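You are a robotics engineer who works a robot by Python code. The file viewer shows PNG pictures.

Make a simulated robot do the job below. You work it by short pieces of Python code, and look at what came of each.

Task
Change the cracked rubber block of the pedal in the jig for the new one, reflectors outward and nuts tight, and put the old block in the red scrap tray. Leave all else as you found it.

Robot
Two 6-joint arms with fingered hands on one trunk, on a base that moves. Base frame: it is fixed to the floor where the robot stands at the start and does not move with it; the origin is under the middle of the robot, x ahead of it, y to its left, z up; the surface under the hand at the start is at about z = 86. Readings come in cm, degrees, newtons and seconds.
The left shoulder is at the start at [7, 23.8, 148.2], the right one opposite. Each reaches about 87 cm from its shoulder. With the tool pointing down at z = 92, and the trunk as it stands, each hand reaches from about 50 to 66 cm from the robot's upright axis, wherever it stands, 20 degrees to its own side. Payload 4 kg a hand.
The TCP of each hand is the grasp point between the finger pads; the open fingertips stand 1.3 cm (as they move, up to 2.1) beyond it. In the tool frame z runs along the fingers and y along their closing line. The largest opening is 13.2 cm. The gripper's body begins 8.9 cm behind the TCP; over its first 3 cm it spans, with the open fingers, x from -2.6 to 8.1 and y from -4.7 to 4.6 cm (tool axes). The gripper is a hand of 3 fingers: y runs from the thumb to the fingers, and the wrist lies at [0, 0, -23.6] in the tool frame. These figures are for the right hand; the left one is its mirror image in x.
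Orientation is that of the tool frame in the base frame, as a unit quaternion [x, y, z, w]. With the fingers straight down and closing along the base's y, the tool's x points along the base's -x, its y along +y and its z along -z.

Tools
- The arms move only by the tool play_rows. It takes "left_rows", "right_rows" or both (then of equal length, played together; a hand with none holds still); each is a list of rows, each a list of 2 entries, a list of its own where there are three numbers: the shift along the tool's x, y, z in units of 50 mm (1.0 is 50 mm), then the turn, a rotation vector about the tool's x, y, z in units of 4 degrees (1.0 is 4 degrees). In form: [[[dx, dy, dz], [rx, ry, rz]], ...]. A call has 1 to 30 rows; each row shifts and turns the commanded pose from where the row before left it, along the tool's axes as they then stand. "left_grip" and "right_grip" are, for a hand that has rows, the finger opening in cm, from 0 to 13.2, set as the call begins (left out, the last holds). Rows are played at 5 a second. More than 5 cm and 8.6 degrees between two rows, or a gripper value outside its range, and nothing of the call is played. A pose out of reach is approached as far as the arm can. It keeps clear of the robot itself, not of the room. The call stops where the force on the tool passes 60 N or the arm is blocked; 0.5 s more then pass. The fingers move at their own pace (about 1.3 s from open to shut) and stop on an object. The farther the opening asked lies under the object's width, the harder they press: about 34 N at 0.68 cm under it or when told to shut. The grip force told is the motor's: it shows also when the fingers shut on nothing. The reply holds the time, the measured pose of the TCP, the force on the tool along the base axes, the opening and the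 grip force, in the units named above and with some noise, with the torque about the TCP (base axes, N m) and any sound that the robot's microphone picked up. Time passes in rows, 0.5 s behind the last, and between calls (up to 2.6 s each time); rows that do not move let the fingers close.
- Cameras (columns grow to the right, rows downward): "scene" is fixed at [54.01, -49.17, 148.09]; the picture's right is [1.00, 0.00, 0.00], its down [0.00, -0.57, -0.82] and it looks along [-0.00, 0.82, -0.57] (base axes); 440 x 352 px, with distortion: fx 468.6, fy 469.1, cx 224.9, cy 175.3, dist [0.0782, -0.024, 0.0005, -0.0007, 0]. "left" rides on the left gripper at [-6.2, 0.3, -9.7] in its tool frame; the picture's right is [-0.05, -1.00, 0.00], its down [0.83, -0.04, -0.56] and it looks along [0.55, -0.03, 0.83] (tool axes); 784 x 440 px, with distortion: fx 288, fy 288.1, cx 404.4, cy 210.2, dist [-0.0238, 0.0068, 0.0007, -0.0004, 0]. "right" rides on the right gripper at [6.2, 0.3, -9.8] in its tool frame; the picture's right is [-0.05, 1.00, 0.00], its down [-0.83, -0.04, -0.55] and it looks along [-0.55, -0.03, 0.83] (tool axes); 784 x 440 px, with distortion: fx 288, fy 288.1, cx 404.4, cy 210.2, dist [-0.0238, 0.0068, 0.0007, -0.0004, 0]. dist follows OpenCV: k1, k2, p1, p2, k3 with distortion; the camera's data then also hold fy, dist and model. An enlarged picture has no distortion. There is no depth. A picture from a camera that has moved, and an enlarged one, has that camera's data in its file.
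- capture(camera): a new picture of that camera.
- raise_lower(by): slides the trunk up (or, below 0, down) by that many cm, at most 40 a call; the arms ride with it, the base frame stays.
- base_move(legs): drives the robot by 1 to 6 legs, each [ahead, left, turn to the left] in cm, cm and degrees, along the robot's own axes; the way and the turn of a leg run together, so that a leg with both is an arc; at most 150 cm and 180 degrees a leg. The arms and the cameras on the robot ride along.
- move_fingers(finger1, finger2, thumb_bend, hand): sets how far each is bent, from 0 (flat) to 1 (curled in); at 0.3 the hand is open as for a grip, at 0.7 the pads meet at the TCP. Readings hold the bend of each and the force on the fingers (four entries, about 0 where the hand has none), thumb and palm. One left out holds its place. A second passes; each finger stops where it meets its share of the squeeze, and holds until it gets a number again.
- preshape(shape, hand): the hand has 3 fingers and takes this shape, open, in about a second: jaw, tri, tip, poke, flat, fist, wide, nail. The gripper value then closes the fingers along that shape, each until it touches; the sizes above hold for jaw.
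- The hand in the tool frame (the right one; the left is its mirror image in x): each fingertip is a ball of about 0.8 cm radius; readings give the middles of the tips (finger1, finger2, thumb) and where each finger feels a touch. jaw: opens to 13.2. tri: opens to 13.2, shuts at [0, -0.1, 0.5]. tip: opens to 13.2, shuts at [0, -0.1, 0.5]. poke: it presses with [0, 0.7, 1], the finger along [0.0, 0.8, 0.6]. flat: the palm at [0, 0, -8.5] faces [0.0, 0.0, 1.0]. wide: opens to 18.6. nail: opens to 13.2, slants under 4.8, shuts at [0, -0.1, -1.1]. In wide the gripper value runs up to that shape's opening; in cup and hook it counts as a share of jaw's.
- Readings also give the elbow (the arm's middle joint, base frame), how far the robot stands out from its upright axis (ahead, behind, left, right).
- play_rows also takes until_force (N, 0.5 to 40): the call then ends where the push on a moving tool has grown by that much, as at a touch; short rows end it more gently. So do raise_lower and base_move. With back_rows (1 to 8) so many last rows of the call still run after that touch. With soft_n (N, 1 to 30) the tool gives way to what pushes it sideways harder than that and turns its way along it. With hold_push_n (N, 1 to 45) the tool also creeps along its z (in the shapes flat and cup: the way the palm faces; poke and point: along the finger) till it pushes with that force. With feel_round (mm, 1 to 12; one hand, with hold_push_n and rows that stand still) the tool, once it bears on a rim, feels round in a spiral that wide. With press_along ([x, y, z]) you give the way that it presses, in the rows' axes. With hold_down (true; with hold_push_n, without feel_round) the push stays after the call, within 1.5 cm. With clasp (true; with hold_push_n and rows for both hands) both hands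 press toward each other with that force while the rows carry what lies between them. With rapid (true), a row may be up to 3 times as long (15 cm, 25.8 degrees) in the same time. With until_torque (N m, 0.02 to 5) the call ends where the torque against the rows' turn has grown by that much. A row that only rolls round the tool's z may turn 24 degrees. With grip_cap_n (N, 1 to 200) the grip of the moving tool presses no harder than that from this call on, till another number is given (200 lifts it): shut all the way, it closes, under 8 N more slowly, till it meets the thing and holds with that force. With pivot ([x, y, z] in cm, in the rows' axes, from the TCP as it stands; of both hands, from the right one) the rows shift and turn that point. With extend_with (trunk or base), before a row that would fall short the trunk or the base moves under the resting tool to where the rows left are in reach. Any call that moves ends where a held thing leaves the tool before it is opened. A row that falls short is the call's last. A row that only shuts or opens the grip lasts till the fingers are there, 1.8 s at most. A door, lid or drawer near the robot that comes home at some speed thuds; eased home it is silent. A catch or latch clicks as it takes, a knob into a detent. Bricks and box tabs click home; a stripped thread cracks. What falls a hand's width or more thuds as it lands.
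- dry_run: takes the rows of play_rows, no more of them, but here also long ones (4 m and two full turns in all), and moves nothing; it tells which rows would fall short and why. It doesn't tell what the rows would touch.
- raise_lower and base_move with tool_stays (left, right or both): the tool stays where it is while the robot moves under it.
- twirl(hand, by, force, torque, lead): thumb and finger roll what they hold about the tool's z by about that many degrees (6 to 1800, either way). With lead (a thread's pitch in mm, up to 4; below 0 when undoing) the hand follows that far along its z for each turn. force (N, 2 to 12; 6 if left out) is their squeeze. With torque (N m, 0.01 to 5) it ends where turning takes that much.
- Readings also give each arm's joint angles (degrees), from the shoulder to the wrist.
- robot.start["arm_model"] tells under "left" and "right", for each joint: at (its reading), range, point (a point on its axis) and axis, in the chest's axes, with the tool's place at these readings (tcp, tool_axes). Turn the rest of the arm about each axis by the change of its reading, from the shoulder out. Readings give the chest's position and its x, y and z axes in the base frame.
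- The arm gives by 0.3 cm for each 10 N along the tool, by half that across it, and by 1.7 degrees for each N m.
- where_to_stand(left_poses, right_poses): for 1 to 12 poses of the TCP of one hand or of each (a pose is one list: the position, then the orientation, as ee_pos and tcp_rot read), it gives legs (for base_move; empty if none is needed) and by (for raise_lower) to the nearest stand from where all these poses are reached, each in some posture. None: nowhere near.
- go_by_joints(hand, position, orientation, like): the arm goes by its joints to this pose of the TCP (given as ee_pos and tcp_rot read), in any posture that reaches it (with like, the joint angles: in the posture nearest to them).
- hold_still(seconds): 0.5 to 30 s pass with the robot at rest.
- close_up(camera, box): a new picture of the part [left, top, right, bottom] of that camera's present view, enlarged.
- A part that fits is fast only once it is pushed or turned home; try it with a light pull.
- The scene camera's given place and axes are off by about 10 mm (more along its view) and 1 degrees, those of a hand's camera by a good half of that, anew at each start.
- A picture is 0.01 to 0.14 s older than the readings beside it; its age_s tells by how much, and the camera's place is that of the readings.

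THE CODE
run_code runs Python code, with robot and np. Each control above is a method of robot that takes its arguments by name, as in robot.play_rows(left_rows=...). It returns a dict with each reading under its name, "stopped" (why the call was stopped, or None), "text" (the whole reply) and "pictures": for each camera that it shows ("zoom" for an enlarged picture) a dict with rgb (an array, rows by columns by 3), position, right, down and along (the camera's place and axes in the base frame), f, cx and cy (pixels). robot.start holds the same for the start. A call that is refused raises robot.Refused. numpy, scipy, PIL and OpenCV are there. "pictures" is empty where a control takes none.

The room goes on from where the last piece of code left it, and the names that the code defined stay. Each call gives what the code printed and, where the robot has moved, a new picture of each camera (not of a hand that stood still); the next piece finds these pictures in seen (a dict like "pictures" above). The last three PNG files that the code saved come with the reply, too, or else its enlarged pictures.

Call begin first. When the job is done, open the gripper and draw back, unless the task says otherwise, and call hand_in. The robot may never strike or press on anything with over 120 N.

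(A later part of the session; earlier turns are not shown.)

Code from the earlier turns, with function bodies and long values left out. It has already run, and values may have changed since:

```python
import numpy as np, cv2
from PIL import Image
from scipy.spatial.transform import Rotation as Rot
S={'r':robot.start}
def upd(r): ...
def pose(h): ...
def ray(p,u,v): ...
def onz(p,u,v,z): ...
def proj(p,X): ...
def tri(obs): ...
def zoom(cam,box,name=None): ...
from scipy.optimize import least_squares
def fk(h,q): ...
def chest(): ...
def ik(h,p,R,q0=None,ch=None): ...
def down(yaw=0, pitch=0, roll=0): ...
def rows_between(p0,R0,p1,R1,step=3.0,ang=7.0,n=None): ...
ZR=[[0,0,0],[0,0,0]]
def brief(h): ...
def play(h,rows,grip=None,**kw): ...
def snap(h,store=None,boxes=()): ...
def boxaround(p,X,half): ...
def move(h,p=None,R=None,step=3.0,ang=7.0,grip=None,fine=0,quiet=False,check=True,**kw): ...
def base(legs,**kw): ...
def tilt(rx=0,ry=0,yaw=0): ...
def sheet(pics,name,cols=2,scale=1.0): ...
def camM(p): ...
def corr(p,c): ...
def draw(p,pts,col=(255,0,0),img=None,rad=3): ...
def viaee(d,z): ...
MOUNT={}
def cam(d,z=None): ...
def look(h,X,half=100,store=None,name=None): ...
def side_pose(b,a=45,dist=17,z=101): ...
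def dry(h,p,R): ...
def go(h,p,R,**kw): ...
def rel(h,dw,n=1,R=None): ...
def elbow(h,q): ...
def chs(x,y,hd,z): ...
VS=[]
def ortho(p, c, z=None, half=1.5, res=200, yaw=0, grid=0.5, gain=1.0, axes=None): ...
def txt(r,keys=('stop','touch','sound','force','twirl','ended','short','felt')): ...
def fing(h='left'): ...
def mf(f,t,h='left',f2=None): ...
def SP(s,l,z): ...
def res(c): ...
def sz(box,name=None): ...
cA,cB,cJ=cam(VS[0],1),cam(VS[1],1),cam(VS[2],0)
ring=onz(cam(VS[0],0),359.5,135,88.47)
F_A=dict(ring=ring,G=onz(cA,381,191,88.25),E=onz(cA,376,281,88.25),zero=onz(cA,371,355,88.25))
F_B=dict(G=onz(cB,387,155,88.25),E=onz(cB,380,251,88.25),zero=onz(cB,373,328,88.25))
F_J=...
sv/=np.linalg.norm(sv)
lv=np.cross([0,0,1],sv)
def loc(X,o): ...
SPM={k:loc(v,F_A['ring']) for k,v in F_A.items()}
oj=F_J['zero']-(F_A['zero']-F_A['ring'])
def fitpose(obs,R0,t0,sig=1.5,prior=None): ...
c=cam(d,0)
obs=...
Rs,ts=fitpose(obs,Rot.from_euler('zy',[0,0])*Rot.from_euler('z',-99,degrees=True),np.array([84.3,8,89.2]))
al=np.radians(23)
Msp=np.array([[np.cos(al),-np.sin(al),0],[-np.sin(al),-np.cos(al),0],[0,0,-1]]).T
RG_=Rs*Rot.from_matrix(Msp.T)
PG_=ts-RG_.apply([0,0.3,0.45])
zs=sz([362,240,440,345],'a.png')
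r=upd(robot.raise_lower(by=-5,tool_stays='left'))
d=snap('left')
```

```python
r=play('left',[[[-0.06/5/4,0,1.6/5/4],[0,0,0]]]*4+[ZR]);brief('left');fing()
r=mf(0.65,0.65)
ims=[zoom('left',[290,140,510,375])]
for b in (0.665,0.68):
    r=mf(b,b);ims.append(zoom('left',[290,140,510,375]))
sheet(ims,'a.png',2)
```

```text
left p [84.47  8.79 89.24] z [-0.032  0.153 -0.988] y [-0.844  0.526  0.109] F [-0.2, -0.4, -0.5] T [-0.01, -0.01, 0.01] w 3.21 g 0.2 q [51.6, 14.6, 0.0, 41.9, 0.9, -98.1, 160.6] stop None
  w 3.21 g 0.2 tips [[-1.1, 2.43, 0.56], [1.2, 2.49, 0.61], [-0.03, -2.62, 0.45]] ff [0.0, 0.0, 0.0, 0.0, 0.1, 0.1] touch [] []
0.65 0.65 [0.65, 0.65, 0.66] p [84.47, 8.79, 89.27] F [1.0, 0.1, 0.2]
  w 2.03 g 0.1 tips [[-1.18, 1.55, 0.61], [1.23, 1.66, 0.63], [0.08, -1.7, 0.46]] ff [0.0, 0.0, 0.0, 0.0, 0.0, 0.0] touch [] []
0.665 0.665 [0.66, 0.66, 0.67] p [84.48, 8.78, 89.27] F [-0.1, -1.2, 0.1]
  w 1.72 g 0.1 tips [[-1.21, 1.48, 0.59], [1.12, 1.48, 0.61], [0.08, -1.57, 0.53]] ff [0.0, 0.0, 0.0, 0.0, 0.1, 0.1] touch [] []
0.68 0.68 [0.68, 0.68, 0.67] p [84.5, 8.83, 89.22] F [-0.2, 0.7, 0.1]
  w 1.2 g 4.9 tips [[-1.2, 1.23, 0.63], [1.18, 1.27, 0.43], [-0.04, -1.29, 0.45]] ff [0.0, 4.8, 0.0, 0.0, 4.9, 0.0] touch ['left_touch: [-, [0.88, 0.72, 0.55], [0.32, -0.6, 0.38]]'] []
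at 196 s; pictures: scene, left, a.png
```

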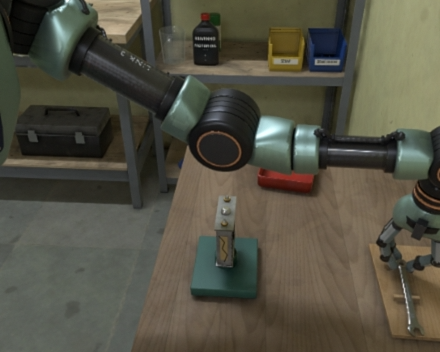

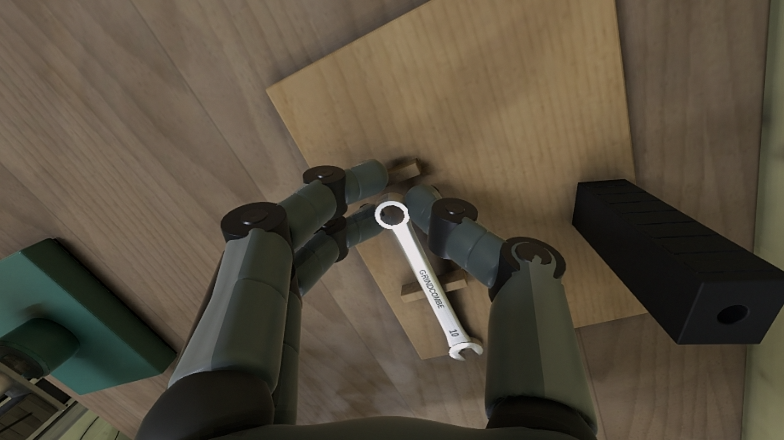

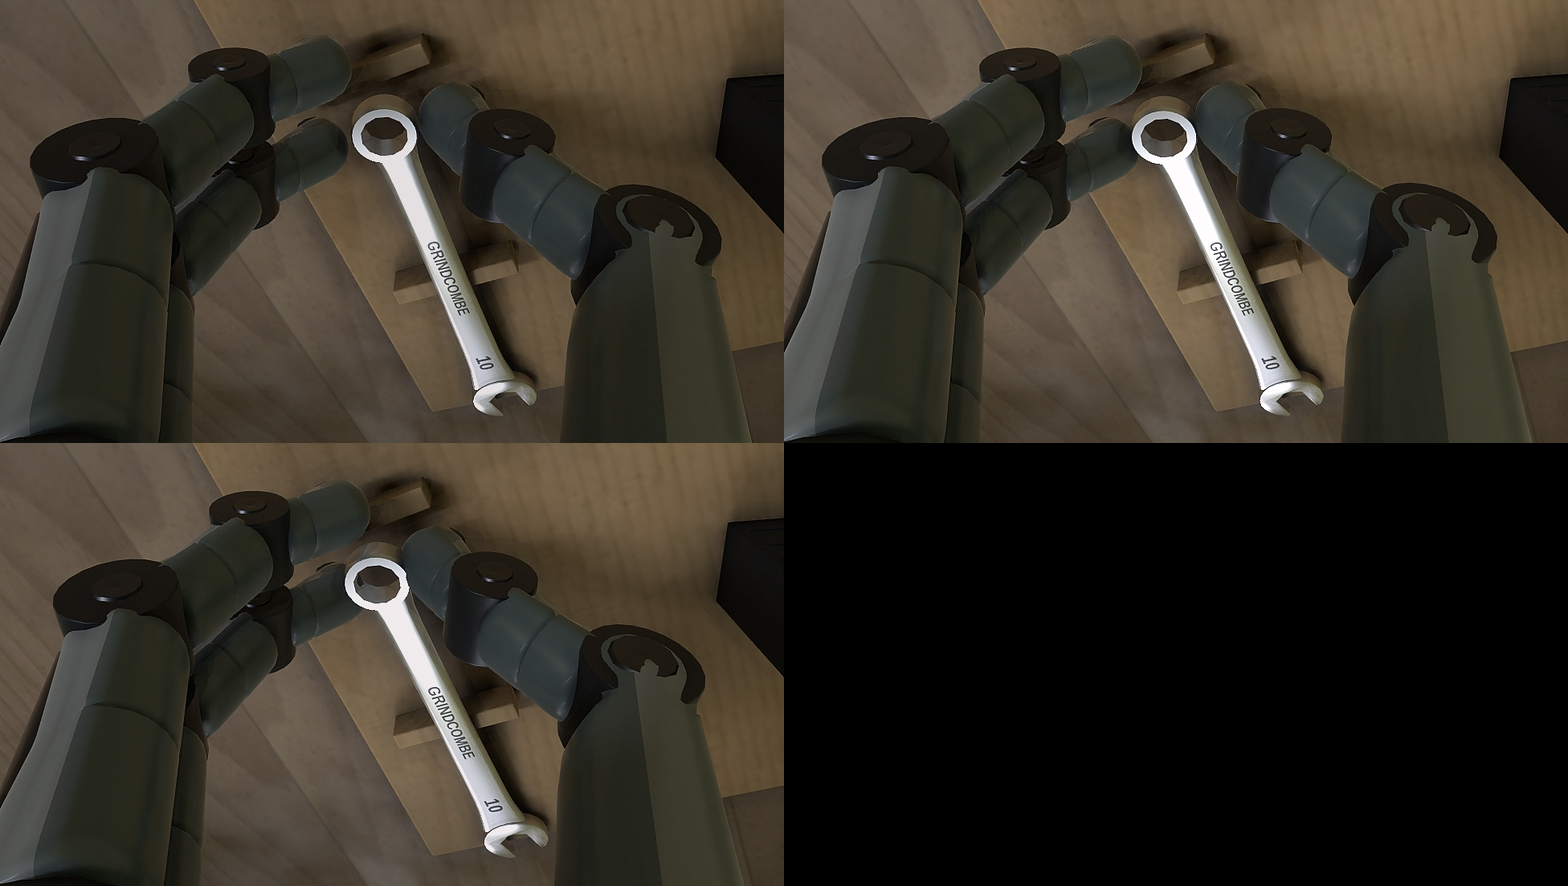

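```python
r=mf(0.65,0.65)
r=play('left',[[[0.5/5/2,0,0.0],[0,0,0]]]*2+[ZR]*2);brief('left');fing()
d=snap('left');d['z'].append(zoom('left',[290,140,510,375],'a.png'));d['z'].append(zoom('left',[330,150,460,240],'b.png'))
zs=sz([362,240,440,345]);Image.fromarray(cv2.resize(zs['rgb'],None,fx=2,fy=2,interpolation=cv2.INTER_CUBIC)).save('c.png')
```

```text
0.65 0.65 [0.65, 0.65, 0.65] p [84.51, 8.84, 89.25] F [-0.6, 0.9, -0.7]
  w 2.09 g 0.0 tips [[-1.25, 1.63, 0.59], [1.18, 1.69, 0.49], [-0.02, -1.66, 0.35]] ff [0.0, 0.0, 0.0, 0.0, 0.0, 0.0] touch [] []
left p [84.22  8.52 89.14] z [-0.032  0.153 -0.988] y [-0.844  0.526  0.109] F [0.0, -0.8, -0.2] T [-0.01, 0.0, -0.05] w 2.06 g 0.1 q [50.8, 14.3, 0.0, 43.2, 0.9, -98.6, 161.0] stop None
  w 2.06 g 0.1 tips [[-1.25, 1.63, 0.59], [1.2, 1.56, 0.59], [-0.02, -1.66, 0.35]] ff [0.0, 0.0, 0.0, 0.0, 0.0, 0.1] touch [] []
at 198 s; pictures: scene, left, a.png, b.png, c.png
```

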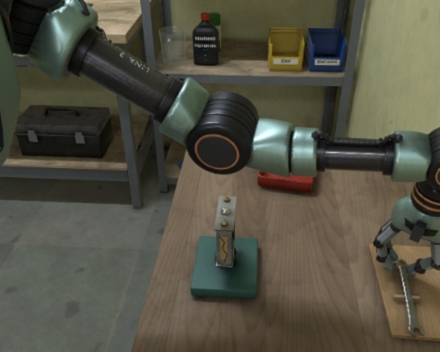

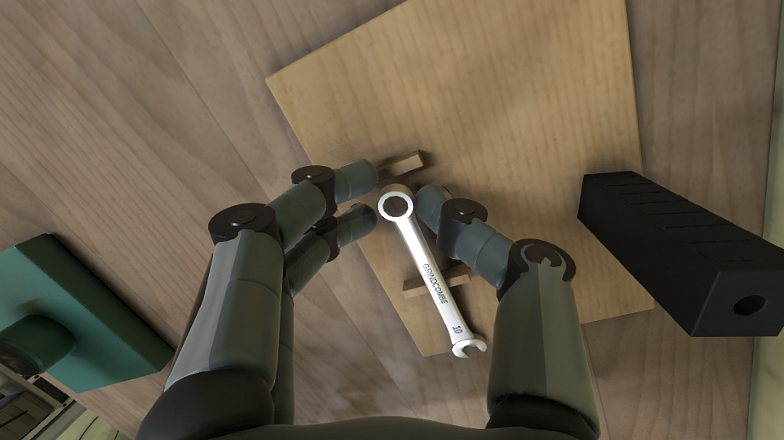

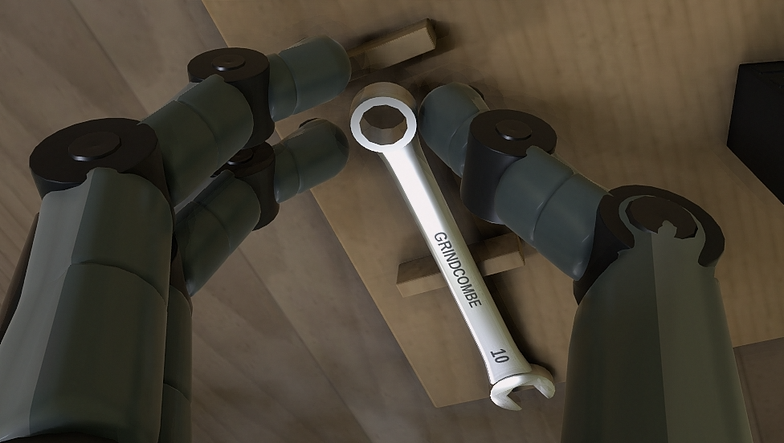

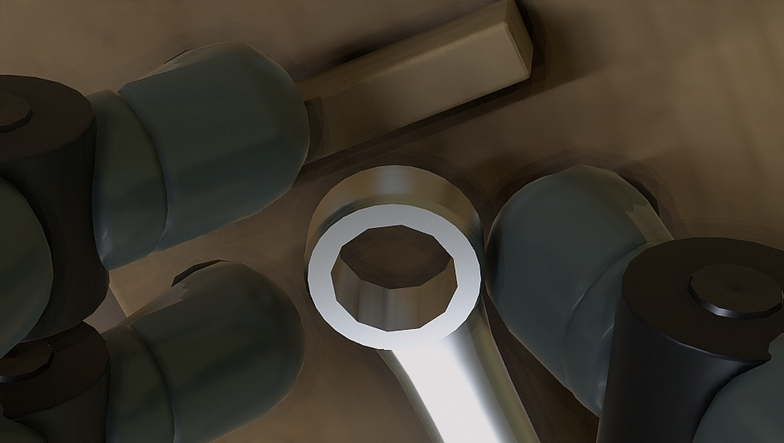

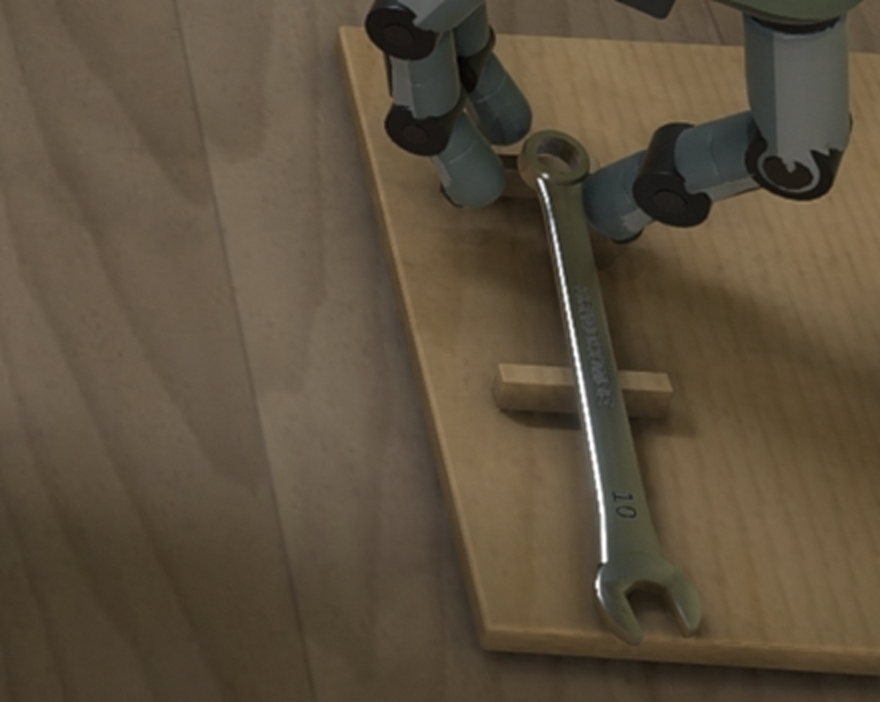

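```python
def toolcam(d,z):
    z=d['z'][z] if isinstance(z,int) else z
    o,M=MOUNT[d['h']];q=dict(z);q['position']=o;q['right'],q['down'],q['along']=M.as_matrix().T;return q
tc=toolcam(d,1)
for z in (-0.4,-0.2,0,0.2,0.4):
    L,Rr,T,Bm=[onz(tc,*uv,z) for uv in ((308,275),(481,278),(395,204),(393,349))]
    print(z,'dia',np.linalg.norm(L-Rr).round(3),np.linalg.norm(T-Bm).round(3),'centre',((L+Rr)/2)[1].round(2),((T+Bm)/2)[0].round(2))
print(proj(tc,np.array(S['r']['left_fingertips'])).round(0))
tw=onz(tc,395,166,0.8);print('bottom edge',tw,onz(tc,395,166,0.5))
```

```text
-0.4 dia 1.476 1.464 centre 0.07 -0.5
-0.2 dia 1.504 1.493 centre 0.07 -0.37
0 dia 1.533 1.521 centre 0.07 -0.25
0.2 dia 1.562 1.55 centre 0.06 -0.12
0.4 dia 1.591 1.578 centre 0.06 0.01
[[222. 139.]
 [236. 366.]
 [581. 287.]]
bottom edge [-0.95315097  0.09986522  0.8       ] [-1.11106712  0.10274107  0.5       ]
at 198 s; pictures: none, as the robot has not moved
```

```python
r=play('left',[[[0,0,-0.2/5],[0,0,0]]]+[ZR]*2);brief('left');fing()
ims=[zoom('left',[330,150,460,240])]
for b in (0.67,0.685):
    r=mf(b,b);ims.append(zoom('left',[330,150,460,240]))
sheet(ims,'a.png',2)
```

```text
left p [84.07  8.42 89.58] z [-0.032  0.153 -0.988] y [-0.844  0.526  0.109] F [-0.1, 0.2, -1.0] T [0.02, 0.0, -0.03] w 2.06 g 0.1 q [50.9, 14.3, 0.0, 43.4, 0.9, -99.0, 161.0] stop None
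  w 2.06 g 0.1 tips [[-1.25, 1.63, 0.59], [1.2, 1.56, 0.59], [-0.02, -1.66, 0.35]] ff [0.0, 0.0, 0.0, 0.1, 0.0, 0.1] touch [] []
0.67 0.67 [0.67, 0.67, 0.67] p [84.08, 8.41, 89.58] F [0.1, 0.1, 0.2]
  w 1.57 g 0.2 tips [[-1.29, 1.26, 0.65], [1.28, 1.3, 0.45], [-0.01, -1.47, 0.43]] ff [0.0, 0.2, 0.0, 0.1, 0.2, 0.0] touch [] []
0.685 0.685 [0.68, 0.68, 0.68] p [84.08, 8.41, 89.58] F [0.6, 0.0, -0.5]
  w 1.16 g 5.2 tips [[-1.28, 1.04, 0.47], [1.18, 1.09, 0.49], [-0.02, -1.19, 0.48]] ff [2.4, 3.7, 0.0, 0.0, 5.5, 0.0] touch ['left_touch: [[-0.72, 0.69, 0.49], [0.64, 0.76, 0.52], [-0.04, -0.61, 0.45]]'] []
at 202 s; pictures: scene, left, a.png
```

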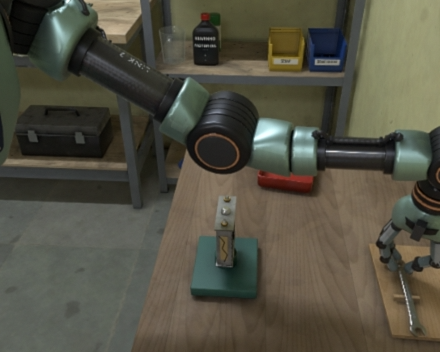

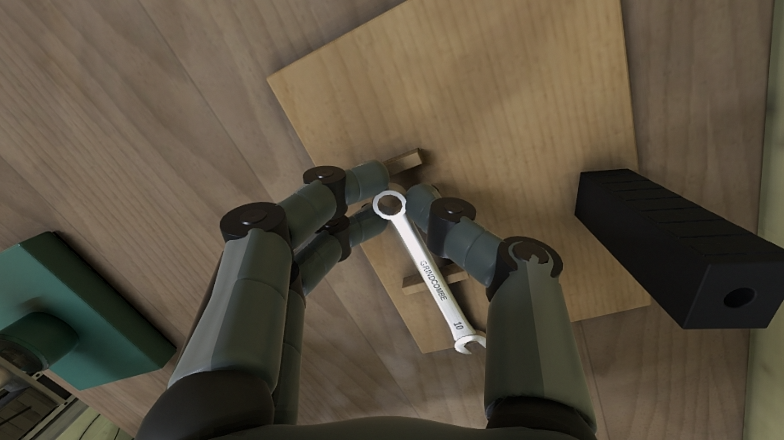

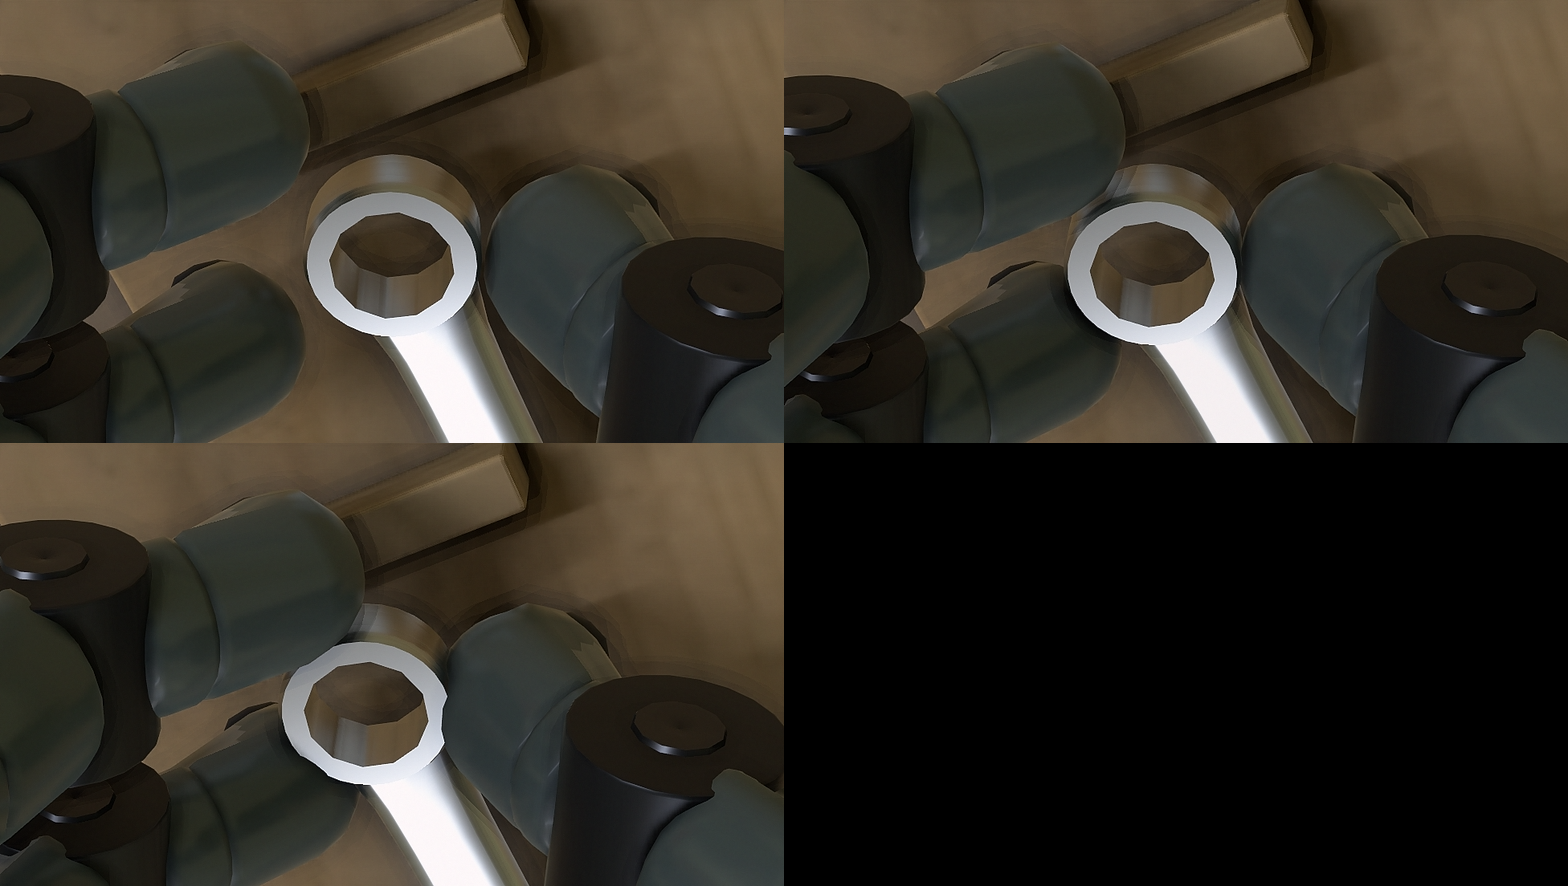

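```python
ims=[];sc=[]
r=play('left',[ZR]*4,grip=0,grip_cap_n=8);fing();brief('left');ims.append(zoom('left',[310,150,510,375]));sc.append(sz([362,240,440,345]))
r=play('left',rel('left',[0,0,0.6],n=2)+[ZR]*2);fing();brief('left');ims.append(zoom('left',[310,150,510,375]));sc.append(sz([362,240,440,345]))
r=play('left',[ZR]*5,grip=0,grip_cap_n=14);fing();brief('left');ims.append(zoom('left',[310,150,510,375]));sc.append(sz([362,240,440,345]))
sheet([i['rgb'][:,200:584] for i in ims],'a.png',4);sheet([i['rgb'][:,100:400] for i in sc],'b.png',4)
```

```text
w 0.72 g 7.7 tips [[-1.28, 1.04, 0.47], [1.18, 1.09, 0.49], [-0.02, -1.19, 0.48]] ff [3.7, 4.8, 0.1, 0.0, 7.2, 0.1] touch ['left_touch: [[-0.78, 0.71, 0.5], [0.69, 0.74, 0.5], [0.0, -0.56, 0.37]]'] []
left p [84.08  8.42 89.58] z [-0.032  0.153 -0.988] y [-0.844  0.526  0.109] F [0.6, -0.2, -0.3] T [0.02, -0.01, 0.03] w 0.72 g 7.7 q [50.9, 14.3, 0.0, 43.4, 0.9, -98.9, 161.0] stop None
  w 0.72 g 7.8 tips [[-1.28, 1.04, 0.47], [1.18, 1.09, 0.49], [-0.02, -1.19, 0.48]] ff [3.9, 4.6, 0.0, 0.1, 7.1, 0.0] touch ['left_touch: [[-0.64, 0.58, 0.44], [0.65, 0.69, 0.47], [0.17, -0.58, 0.43]]'] []
left p [84.29  8.26 90.27] z [-0.032  0.153 -0.988] y [-0.845  0.524  0.109] F [0.3, -0.1, -1.1] T [-0.01, 0.01, -0.01] w 0.72 g 7.8 q [51.4, 14.2, 0.0, 44.0, 0.8, -99.9, 160.9] stop None
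  w 0.64 g 13.9 tips [[-1.19, 0.74, 0.36], [1.18, 1.09, 0.49], [0.02, -0.97, 0.33]] ff [5.3, 9.2, 0.0, 0.0, 11.0, 0.0] touch ['left_touch: [[-0.66, 0.43, 0.39], [0.91, 0.69, 0.54], [0.05, -0.41, 0.31]]'] []
left p [84.29  8.23 90.28] z [-0.034  0.152 -0.988] y [-0.842  0.528  0.11 ] F [0.3, -0.3, -0.3] T [0.02, 0.0, -0.01] w 0.64 g 13.9 q [51.4, 14.2, 0.0, 44.0, 0.8, -99.9, 160.9] stop None
at 205 s; pictures: scene, left, a.png, b.png
```

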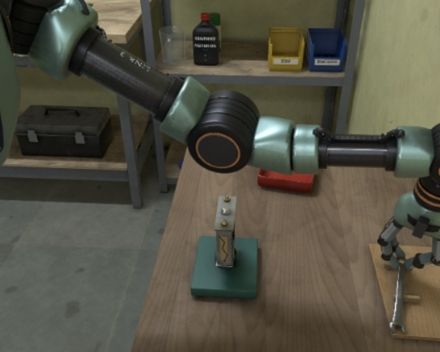

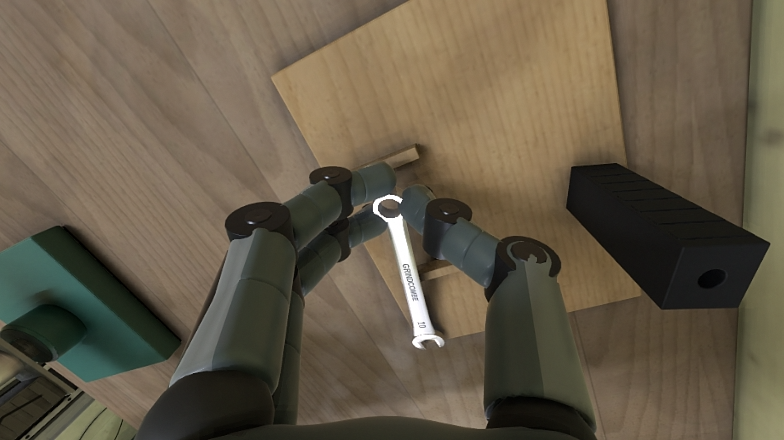

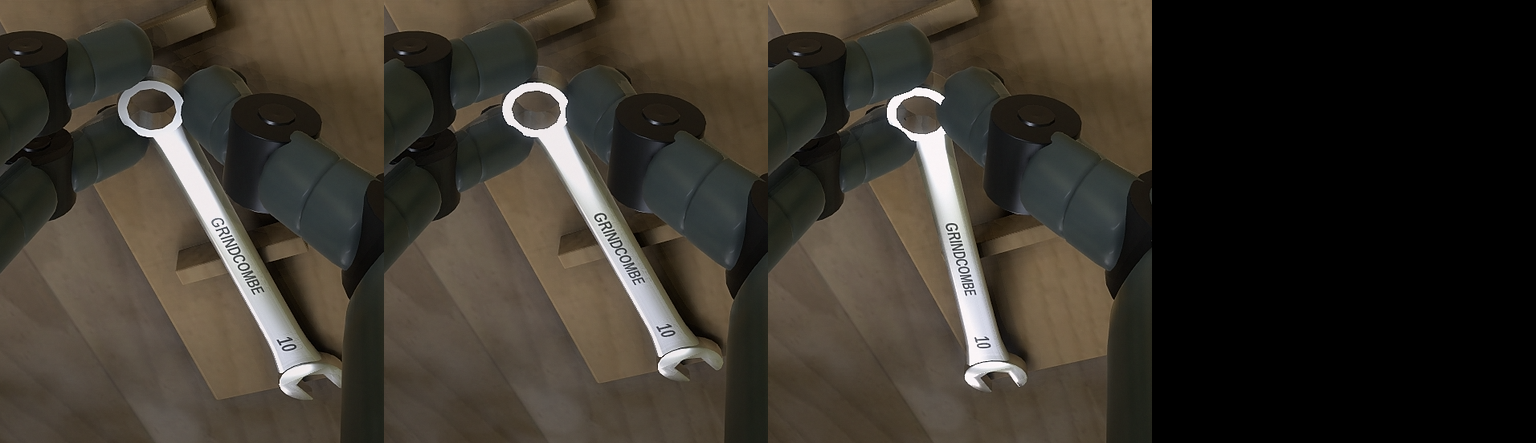

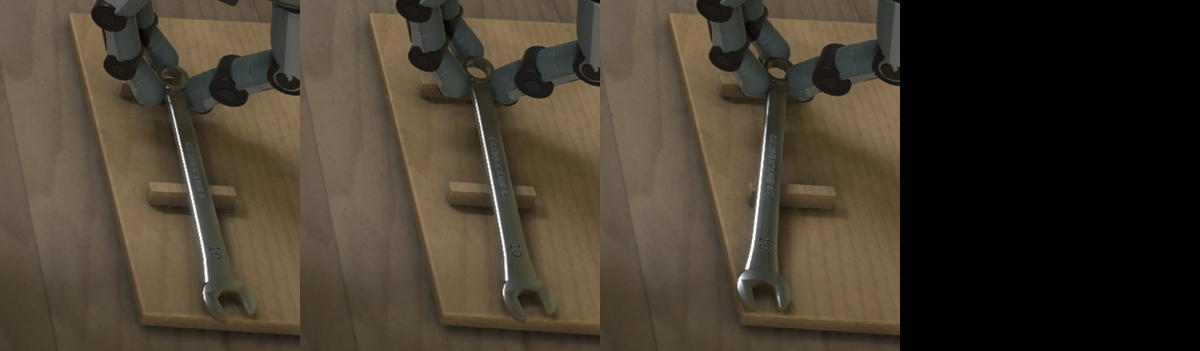

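```python
r=play('left',rel('left',[0,0,1.2],n=3)+[ZR]*2);fing();brief('left')
d=snap('left');d['z'].append(zoom('left',[330,160,460,240],'a.png'));d['z'].append(zoom('left',[350,240,500,365],'b.png'))
zs=sz([362,240,440,345]);Image.fromarray(cv2.resize(zs['rgb'],None,fx=2,fy=2,interpolation=cv2.INTER_CUBIC)).save('c.png')
```

```text
w 0.65 g 13.7 tips [[-1.19, 0.74, 0.36], [1.18, 1.09, 0.49], [0.02, -0.97, 0.33]] ff [5.9, 9.1, 0.1, 0.0, 11.2, 0.1] touch ['left_touch: [[-0.73, 0.4, 0.44], [0.84, 0.66, 0.33], [0.12, -0.41, 0.26]]'] []
left p [84.23  8.36 91.32] z [-0.034  0.152 -0.988] y [-0.842  0.528  0.11 ] F [0.1, 0.2, -0.5] T [0.01, -0.03, 0.01] w 0.65 g 13.7 q [51.3, 14.4, 0.0, 46.1, 0.9, -101.8, 160.8] stop None
at 207 s; pictures: scene, left, a.png, b.png, c.png
```

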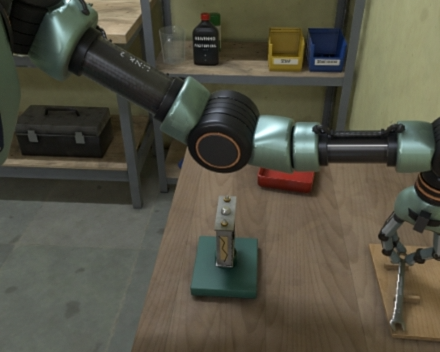

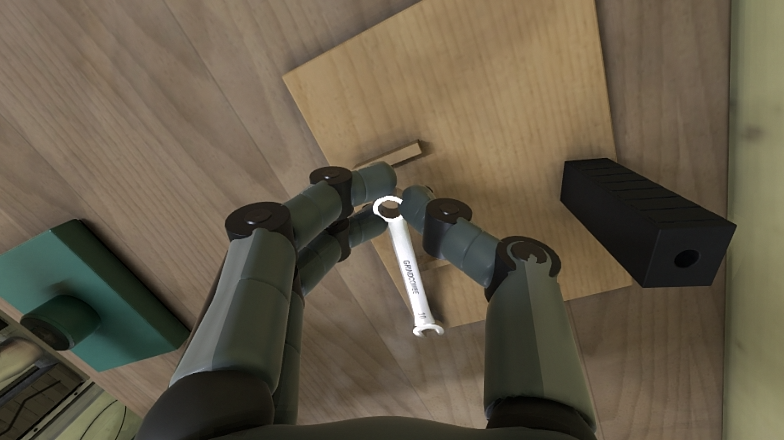

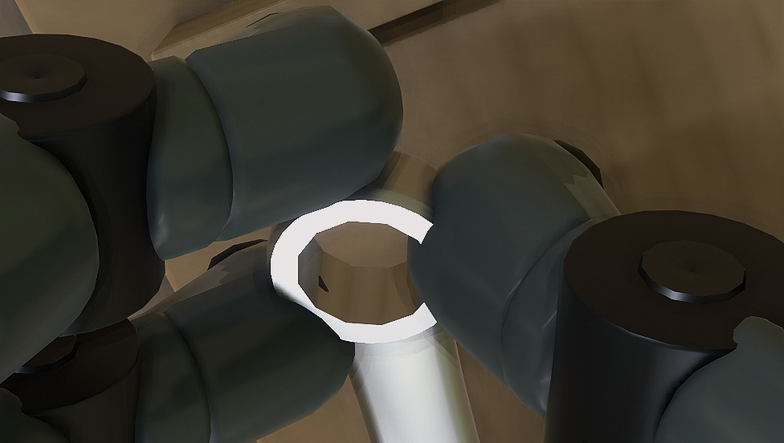

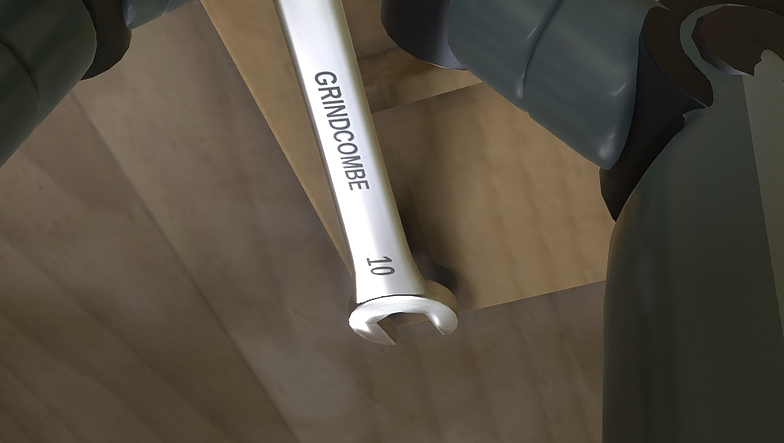

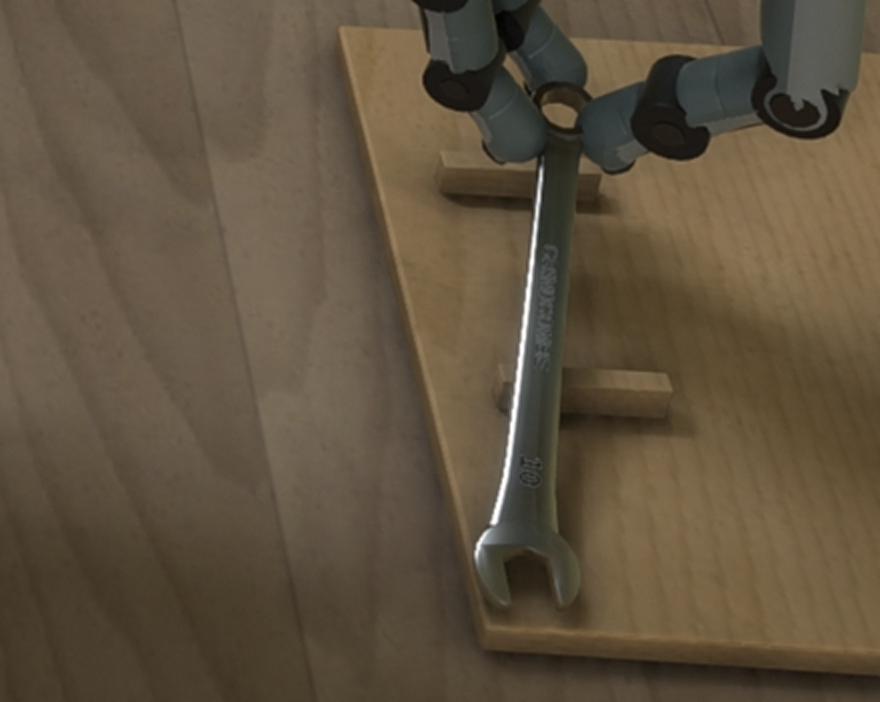

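```python
c0,c1=cam(d,0),cam(d,1)
obs=[(c0,'ring',(360,271)),(c1,'G',(326,79)),(c1,'E',(358,185)),(c1,'zero',(381,270)),(c1,'tipL',(390,344)),(c1,'tipR',(445,335)),
(zs,'ring',(562/2,108/2)),(zs,'zero',(530/2,479/2)),(zs,'tipL',(503/2,603/2)),(zs,'tipR',(563/2,603/2)),(zs,'throat',(524/2,548/2))]
R2,t2=fitpose(obs,Rs,ts+[0,0,1.7],sig=2)
print(t2,R2.as_euler('ZYX',degrees=True),'tips',(R2.apply(np.array([SPM['tipL'],SPM['tipR']])-[0,0,.48])+t2).round(2))
print('in tool',d['R'].inv().apply(t2-d['p']).round(2),(d['R'].inv()*R2).as_matrix().round(3))
ims=[d['z'][1]]
r=play('left',rel('left',[0,0,0.8],n=2)+[ZR]*2);fing();brief('left');ims.append(zoom('left',[350,240,500,365]))
for k in range(2):
    upd(robot.hold_still(seconds=3));ims.append(zoom('left',[350,240,500,365]));fing()
sheet([i['rgb'][:,250:550] for i in ims],'a.png',4)
```

```text
res [ 0.3  3.3 -0.8 -6.1  0.3 -0.9  1.  -0.3  2.4  1.5 -3.1  0.5  0.2  2.5
 -0.7  0.6  1.9 -1.5 -1.9 -2.5  1.3 -1.4]
[83.89865439  8.57832996 90.60779574] [-108.85824573   15.00009559    0.33957801] tips [[79.63 -3.17 87.01]
 [80.78 -3.2  87.11]]
in tool [0.07 0.32 0.74] [[ 0.96  -0.239  0.144]
 [-0.248 -0.967  0.053]
 [ 0.127 -0.087 -0.988]]
  w 0.62 g 13.8 tips [[-1.19, 0.74, 0.36], [1.18, 1.09, 0.49], [0.02, -0.97, 0.33]] ff [5.3, 8.8, 0.0, 0.0, 10.9, 0.0] touch ['left_touch: [[-0.69, 0.37, 0.4], [0.86, 0.75, 0.39], [0.12, -0.52, 0.43]]'] []
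left p [84.34  8.32 91.99] z [-0.034  0.152 -0.988] y [-0.842  0.528  0.11 ] F [-0.1, -0.5, -0.1] T [0.07, -0.02, -0.02] w 0.62 g 13.8 q [51.7, 14.5, 0.0, 46.8, 0.8, -103.0, 160.7] stop None
  w 0.57 g 14.3 tips [[-1.19, 0.74, 0.36], [1.18, 1.09, 0.49], [0.02, -0.97, 0.33]] ff [4.6, 9.6, 0.1, 0.1, 10.9, 0.0] touch ['left_touch: [[-0.71, 0.43, 0.55], [0.87, 0.64, 0.5], [0.05, -0.56, 0.41]]'] []
  w 0.57 g 14.5 tips [[-1.19, 0.74, 0.36], [1.18, 1.09, 0.49], [0.02, -0.97, 0.33]] ff [4.6, 9.7, 0.0, 0.0, 11.0, 0.0] touch ['left_touch: [[-0.7, 0.36, 0.5], [0.87, 0.64, 0.36], [0.09, -0.56, 0.4]]'] []
at 214 s; pictures: scene, left, a.png
```

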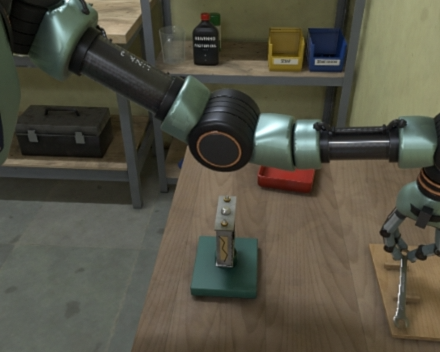

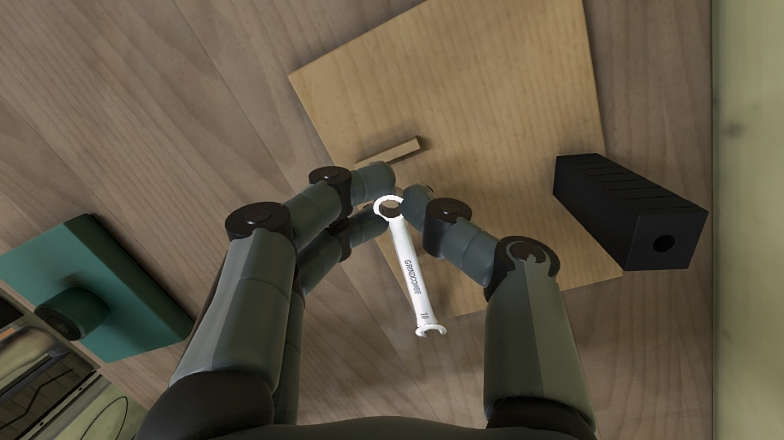

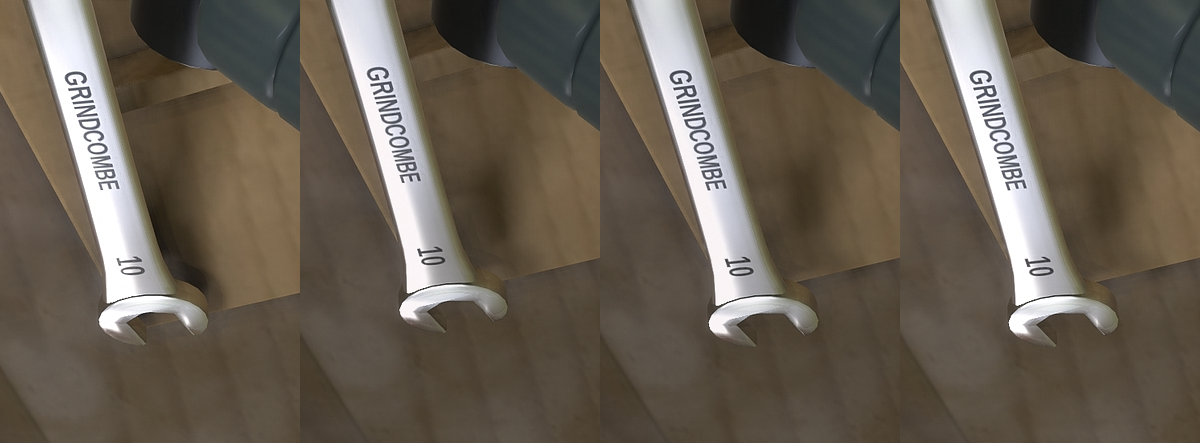

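```python
Rrel=d['R'].inv()*R2;trel=d['R'].inv().apply(t2-d['p'])
Rt=Rs*Rrel.inv();pt=ts+[0,0.1,0]-Rt.apply(trel)
print(ik('left',pt,Rt))
go('left',pt+[0,0,1.5],Rt,step=0.6,ang=2,fine=1)
r=move('left',pt+[0,0,0.1],Rt,step=0.3,until_force=2);fing()
zs=sz([362,240,440,345],'a.png')
```

```text
(array([ 68.06871494,  16.47014746,   0.        ,  10.74923165,
         5.25965374, -87.95408227, 165.25056572]), 0.12311190897426719)
left p [84.7   9.01 91.17] z [-0.149  0.045 -0.988] y [-0.91   0.386  0.155] F [0.0, -0.5, 0.5] T [0.02, -0.02, 0.04] w 0.57 g 13.7 q [62.5, 17.0, 0.0, 24.5, 6.7, -96.7, 166.2] stop None
left p [84.6   8.7  89.58] z [-0.142  0.037 -0.989] y [-0.911  0.386  0.145] F [0.5, 0.5, -0.6] T [0.06, -0.03, -0.02] w 0.57 g 13.7 q [62.2, 16.8, 0.0, 22.2, 7.0, -93.6, 166.2] stop None
  w 0.57 g 13.7 tips [[-1.2, 0.91, 0.42], [1.18, 1.09, 0.49], [0.02, -0.97, 0.33]] ff [4.5, 9.9, 0.1, 0.1, 10.9, 0.0] touch ['left_touch: [[-0.74, 0.34, 0.51], [0.8, 0.75, 0.35], [0.12, -0.48, 0.46]]'] []
at 219 s; pictures: scene, left, a.png
```

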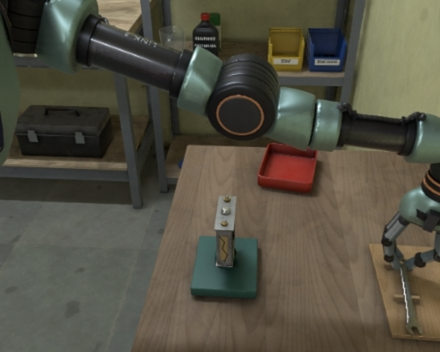

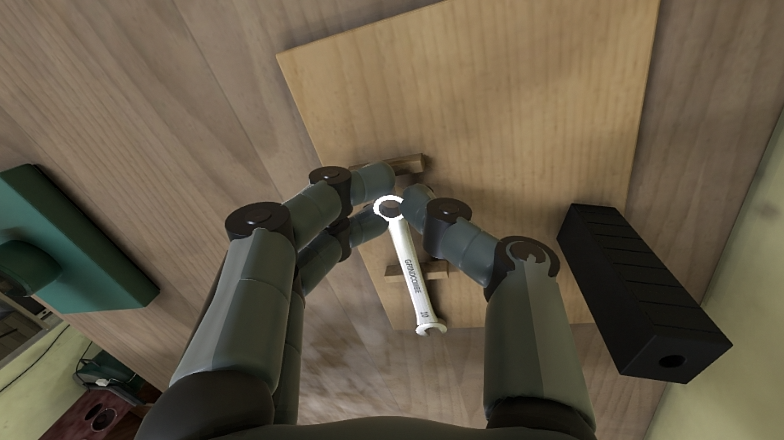

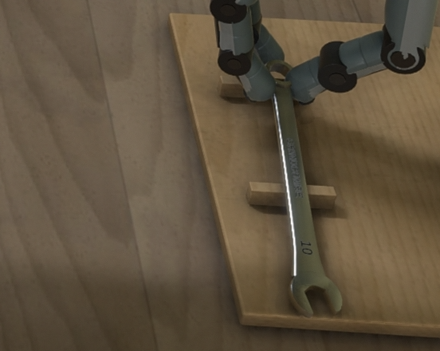

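```python
r=play('left',[ZR]*4,grip=0,grip_cap_n=4);fing()
r=mf(0.66,0.66);r=mf(0.645,0.645)
al=np.radians(20)
Msp=np.array([[np.cos(al),-np.sin(al),0],[-np.sin(al),-np.cos(al),0],[0,0,-1]]).T
RG_=Rot.from_euler('ZYX',[-98.5,8,-1],degrees=True)*Rot.from_matrix(Msp.T)
p,R=pose('left')
go('left',p+[-0.15,-0.1,-0.15],RG_,ang=1.5,fine=2)
d=snap('left');d['z'].append(zoom('left',[330,150,460,240],'a.png'));d['z'].append(zoom('left',[350,240,500,375],'b.png'));fing()
zs=sz([362,240,440,345]);Image.fromarray(cv2.resize(zs['rgb'],None,fx=2,fy=2,interpolation=cv2.INTER_CUBIC)).save('c.png')
```

```text
w 0.66 g 3.4 tips [[-1.17, 1.08, 0.49], [1.18, 1.09, 0.49], [0.0, -1.15, 0.39]] ff [0.3, 2.9, 0.0, 0.0, 2.6, 0.0] touch ['left_touch: [[-0.66, 0.52, 0.5], [0.72, 0.68, 0.48], [0.26, -0.54, 0.39]]'] []
0.66 0.66 [0.66, 0.66, 0.66] p [84.54, 8.59, 89.76] F [1.1, 0.3, 0.2]
  w 1.67 g 0.0 tips [[-1.24, 1.42, 0.5], [1.19, 1.42, 0.49], [-0.04, -1.6, 0.43]] ff [0.0, 0.0, 0.0, 0.0, 0.0, 0.0] touch [] []
0.645 0.645 [0.64, 0.64, 0.65] p [84.54, 8.59, 89.76] F [0.0, 0.4, -0.3]
  w 2.34 g 0.1 tips [[-1.15, 1.79, 0.52], [1.22, 1.83, 0.52], [-0.01, -1.88, 0.34]] ff [0.1, 0.0, 0.0, 0.0, 0.0, 0.1] touch [] []
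left p [84.44  8.57 89.78] z [ 0.01   0.143 -0.99 ] y [-0.879  0.473  0.059] F [0.1, -0.4, 0.2] T [0.0, -0.03, 0.0] w 2.35 g 0.0 q [48.3, 14.7, 0.0, 48.7, 1.6, -99.3, 165.3] stop None
  w 2.35 g 0.1 tips [[-1.15, 1.79, 0.52], [1.22, 1.83, 0.52], [-0.01, -1.88, 0.34]] ff [0.0, 0.1, 0.0, 0.0, 0.0, 0.0] touch [] []
at 226 s; pictures: scene, left, a.png, b.png, c.png
```

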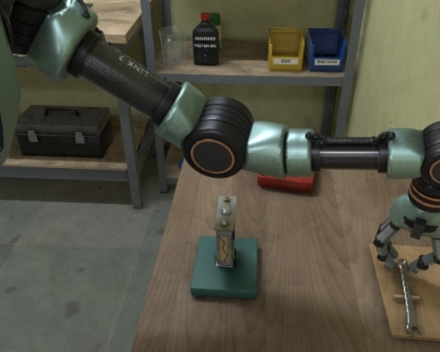

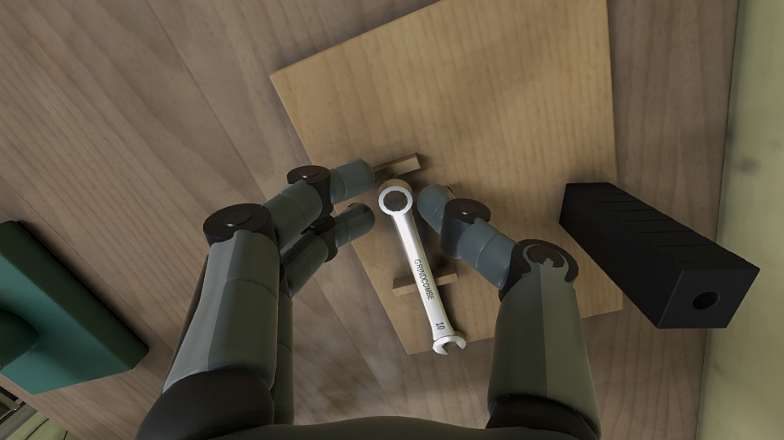

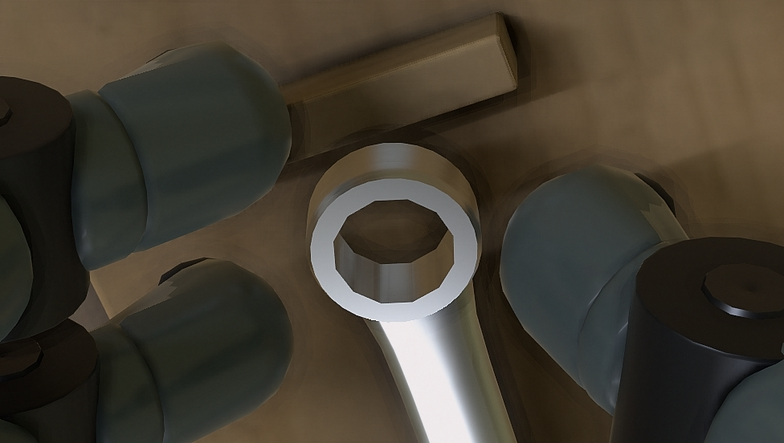

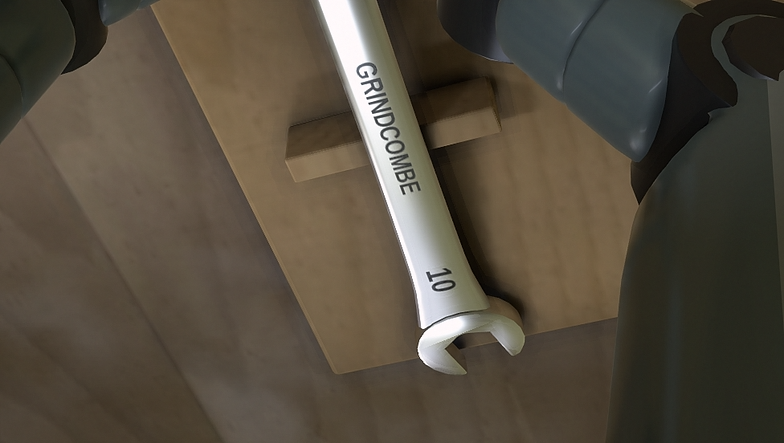

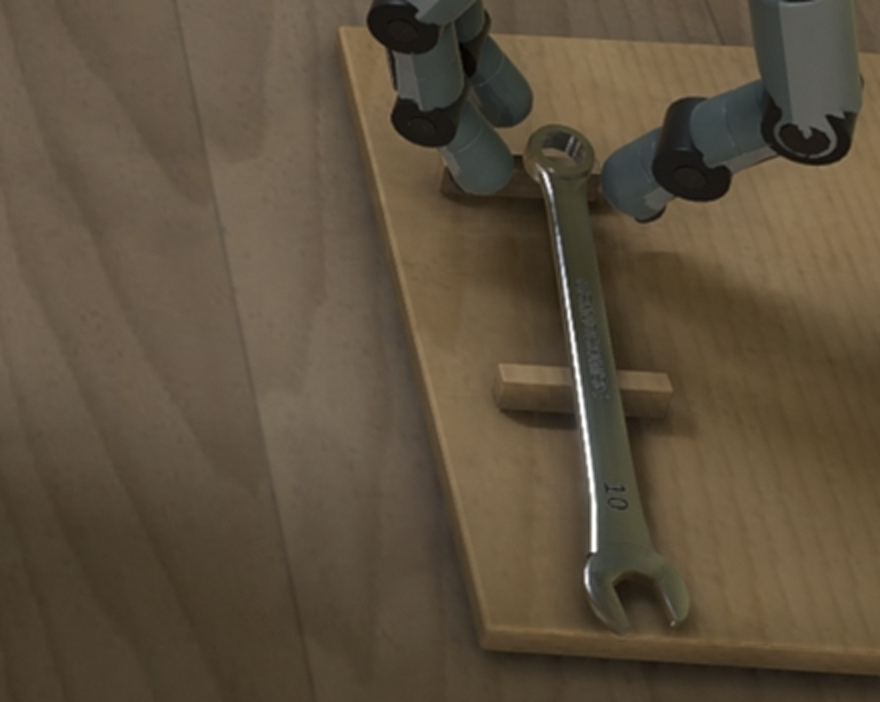

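```python
p,R=pose('left')
go('left',p+R.apply([-0.05,-0.1,0.5]),R,fine=3)
ims=[zoom('left',[330,150,460,240])]
for b in (0.665,0.685):
    r=mf(b,b);ims.append(zoom('left',[330,150,460,240]))
r=play('left',[ZR]*4,grip=0,grip_cap_n=9);fing();brief('left');ims.append(zoom('left',[330,150,460,240]))
sheet(ims,'a.png',2)
```

```text
left p [84.48  8.71 89.27] z [ 0.008  0.146 -0.989] y [-0.88   0.47   0.063] F [0.3, 0.0, -0.5] T [0.02, -0.02, 0.01] w 2.35 g 0.0 q [48.7, 14.8, 0.0, 47.0, 1.5, -98.1, 165.1] stop None
0.665 0.665 [0.66, 0.66, 0.66] p [84.49, 8.71, 89.29] F [0.0, 0.0, -0.4]
  w 1.79 g 0.1 tips [[-1.22, 1.51, 0.52], [1.22, 1.52, 0.46], [0.0, -1.59, 0.46]] ff [0.0, 0.1, 0.0, 0.1, 0.0, 0.0] touch [] []
0.685 0.685 [0.67, 0.66, 0.68] p [84.48, 8.7, 89.28] F [-0.1, -0.1, -0.2]
  w 1.12 g 1.6 tips [[-1.23, 1.27, 0.53], [1.15, 1.46, 0.6], [-0.05, -1.23, 0.43]] ff [0.2, 2.1, 0.0, 0.1, 2.3, 0.0] touch ['left_touch: [-, [0.78, 0.89, 0.64], [0.3, -0.48, 0.41]]'] []
  w 0.58 g 6.2 tips [[-1.24, 0.97, 0.5], [1.18, 1.31, 0.59], [-0.05, -1.23, 0.43]] ff [1.9, 4.4, 0.0, 0.1, 5.4, 0.1] touch ['left_touch: [[-0.6, 0.52, 0.52], [0.8, 0.71, 0.65], [0.25, -0.49, 0.44]]'] []
left p [84.5   8.71 89.27] z [ 0.008  0.146 -0.989] y [-0.88   0.47   0.063] F [-0.6, 0.9, 0.4] T [0.01, 0.0, 0.0] w 0.58 g 6.2 q [48.8, 14.8, 0.0, 46.9, 1.5, -98.1, 165.1] stop None
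at 231 s; pictures: scene, left, a.png
```

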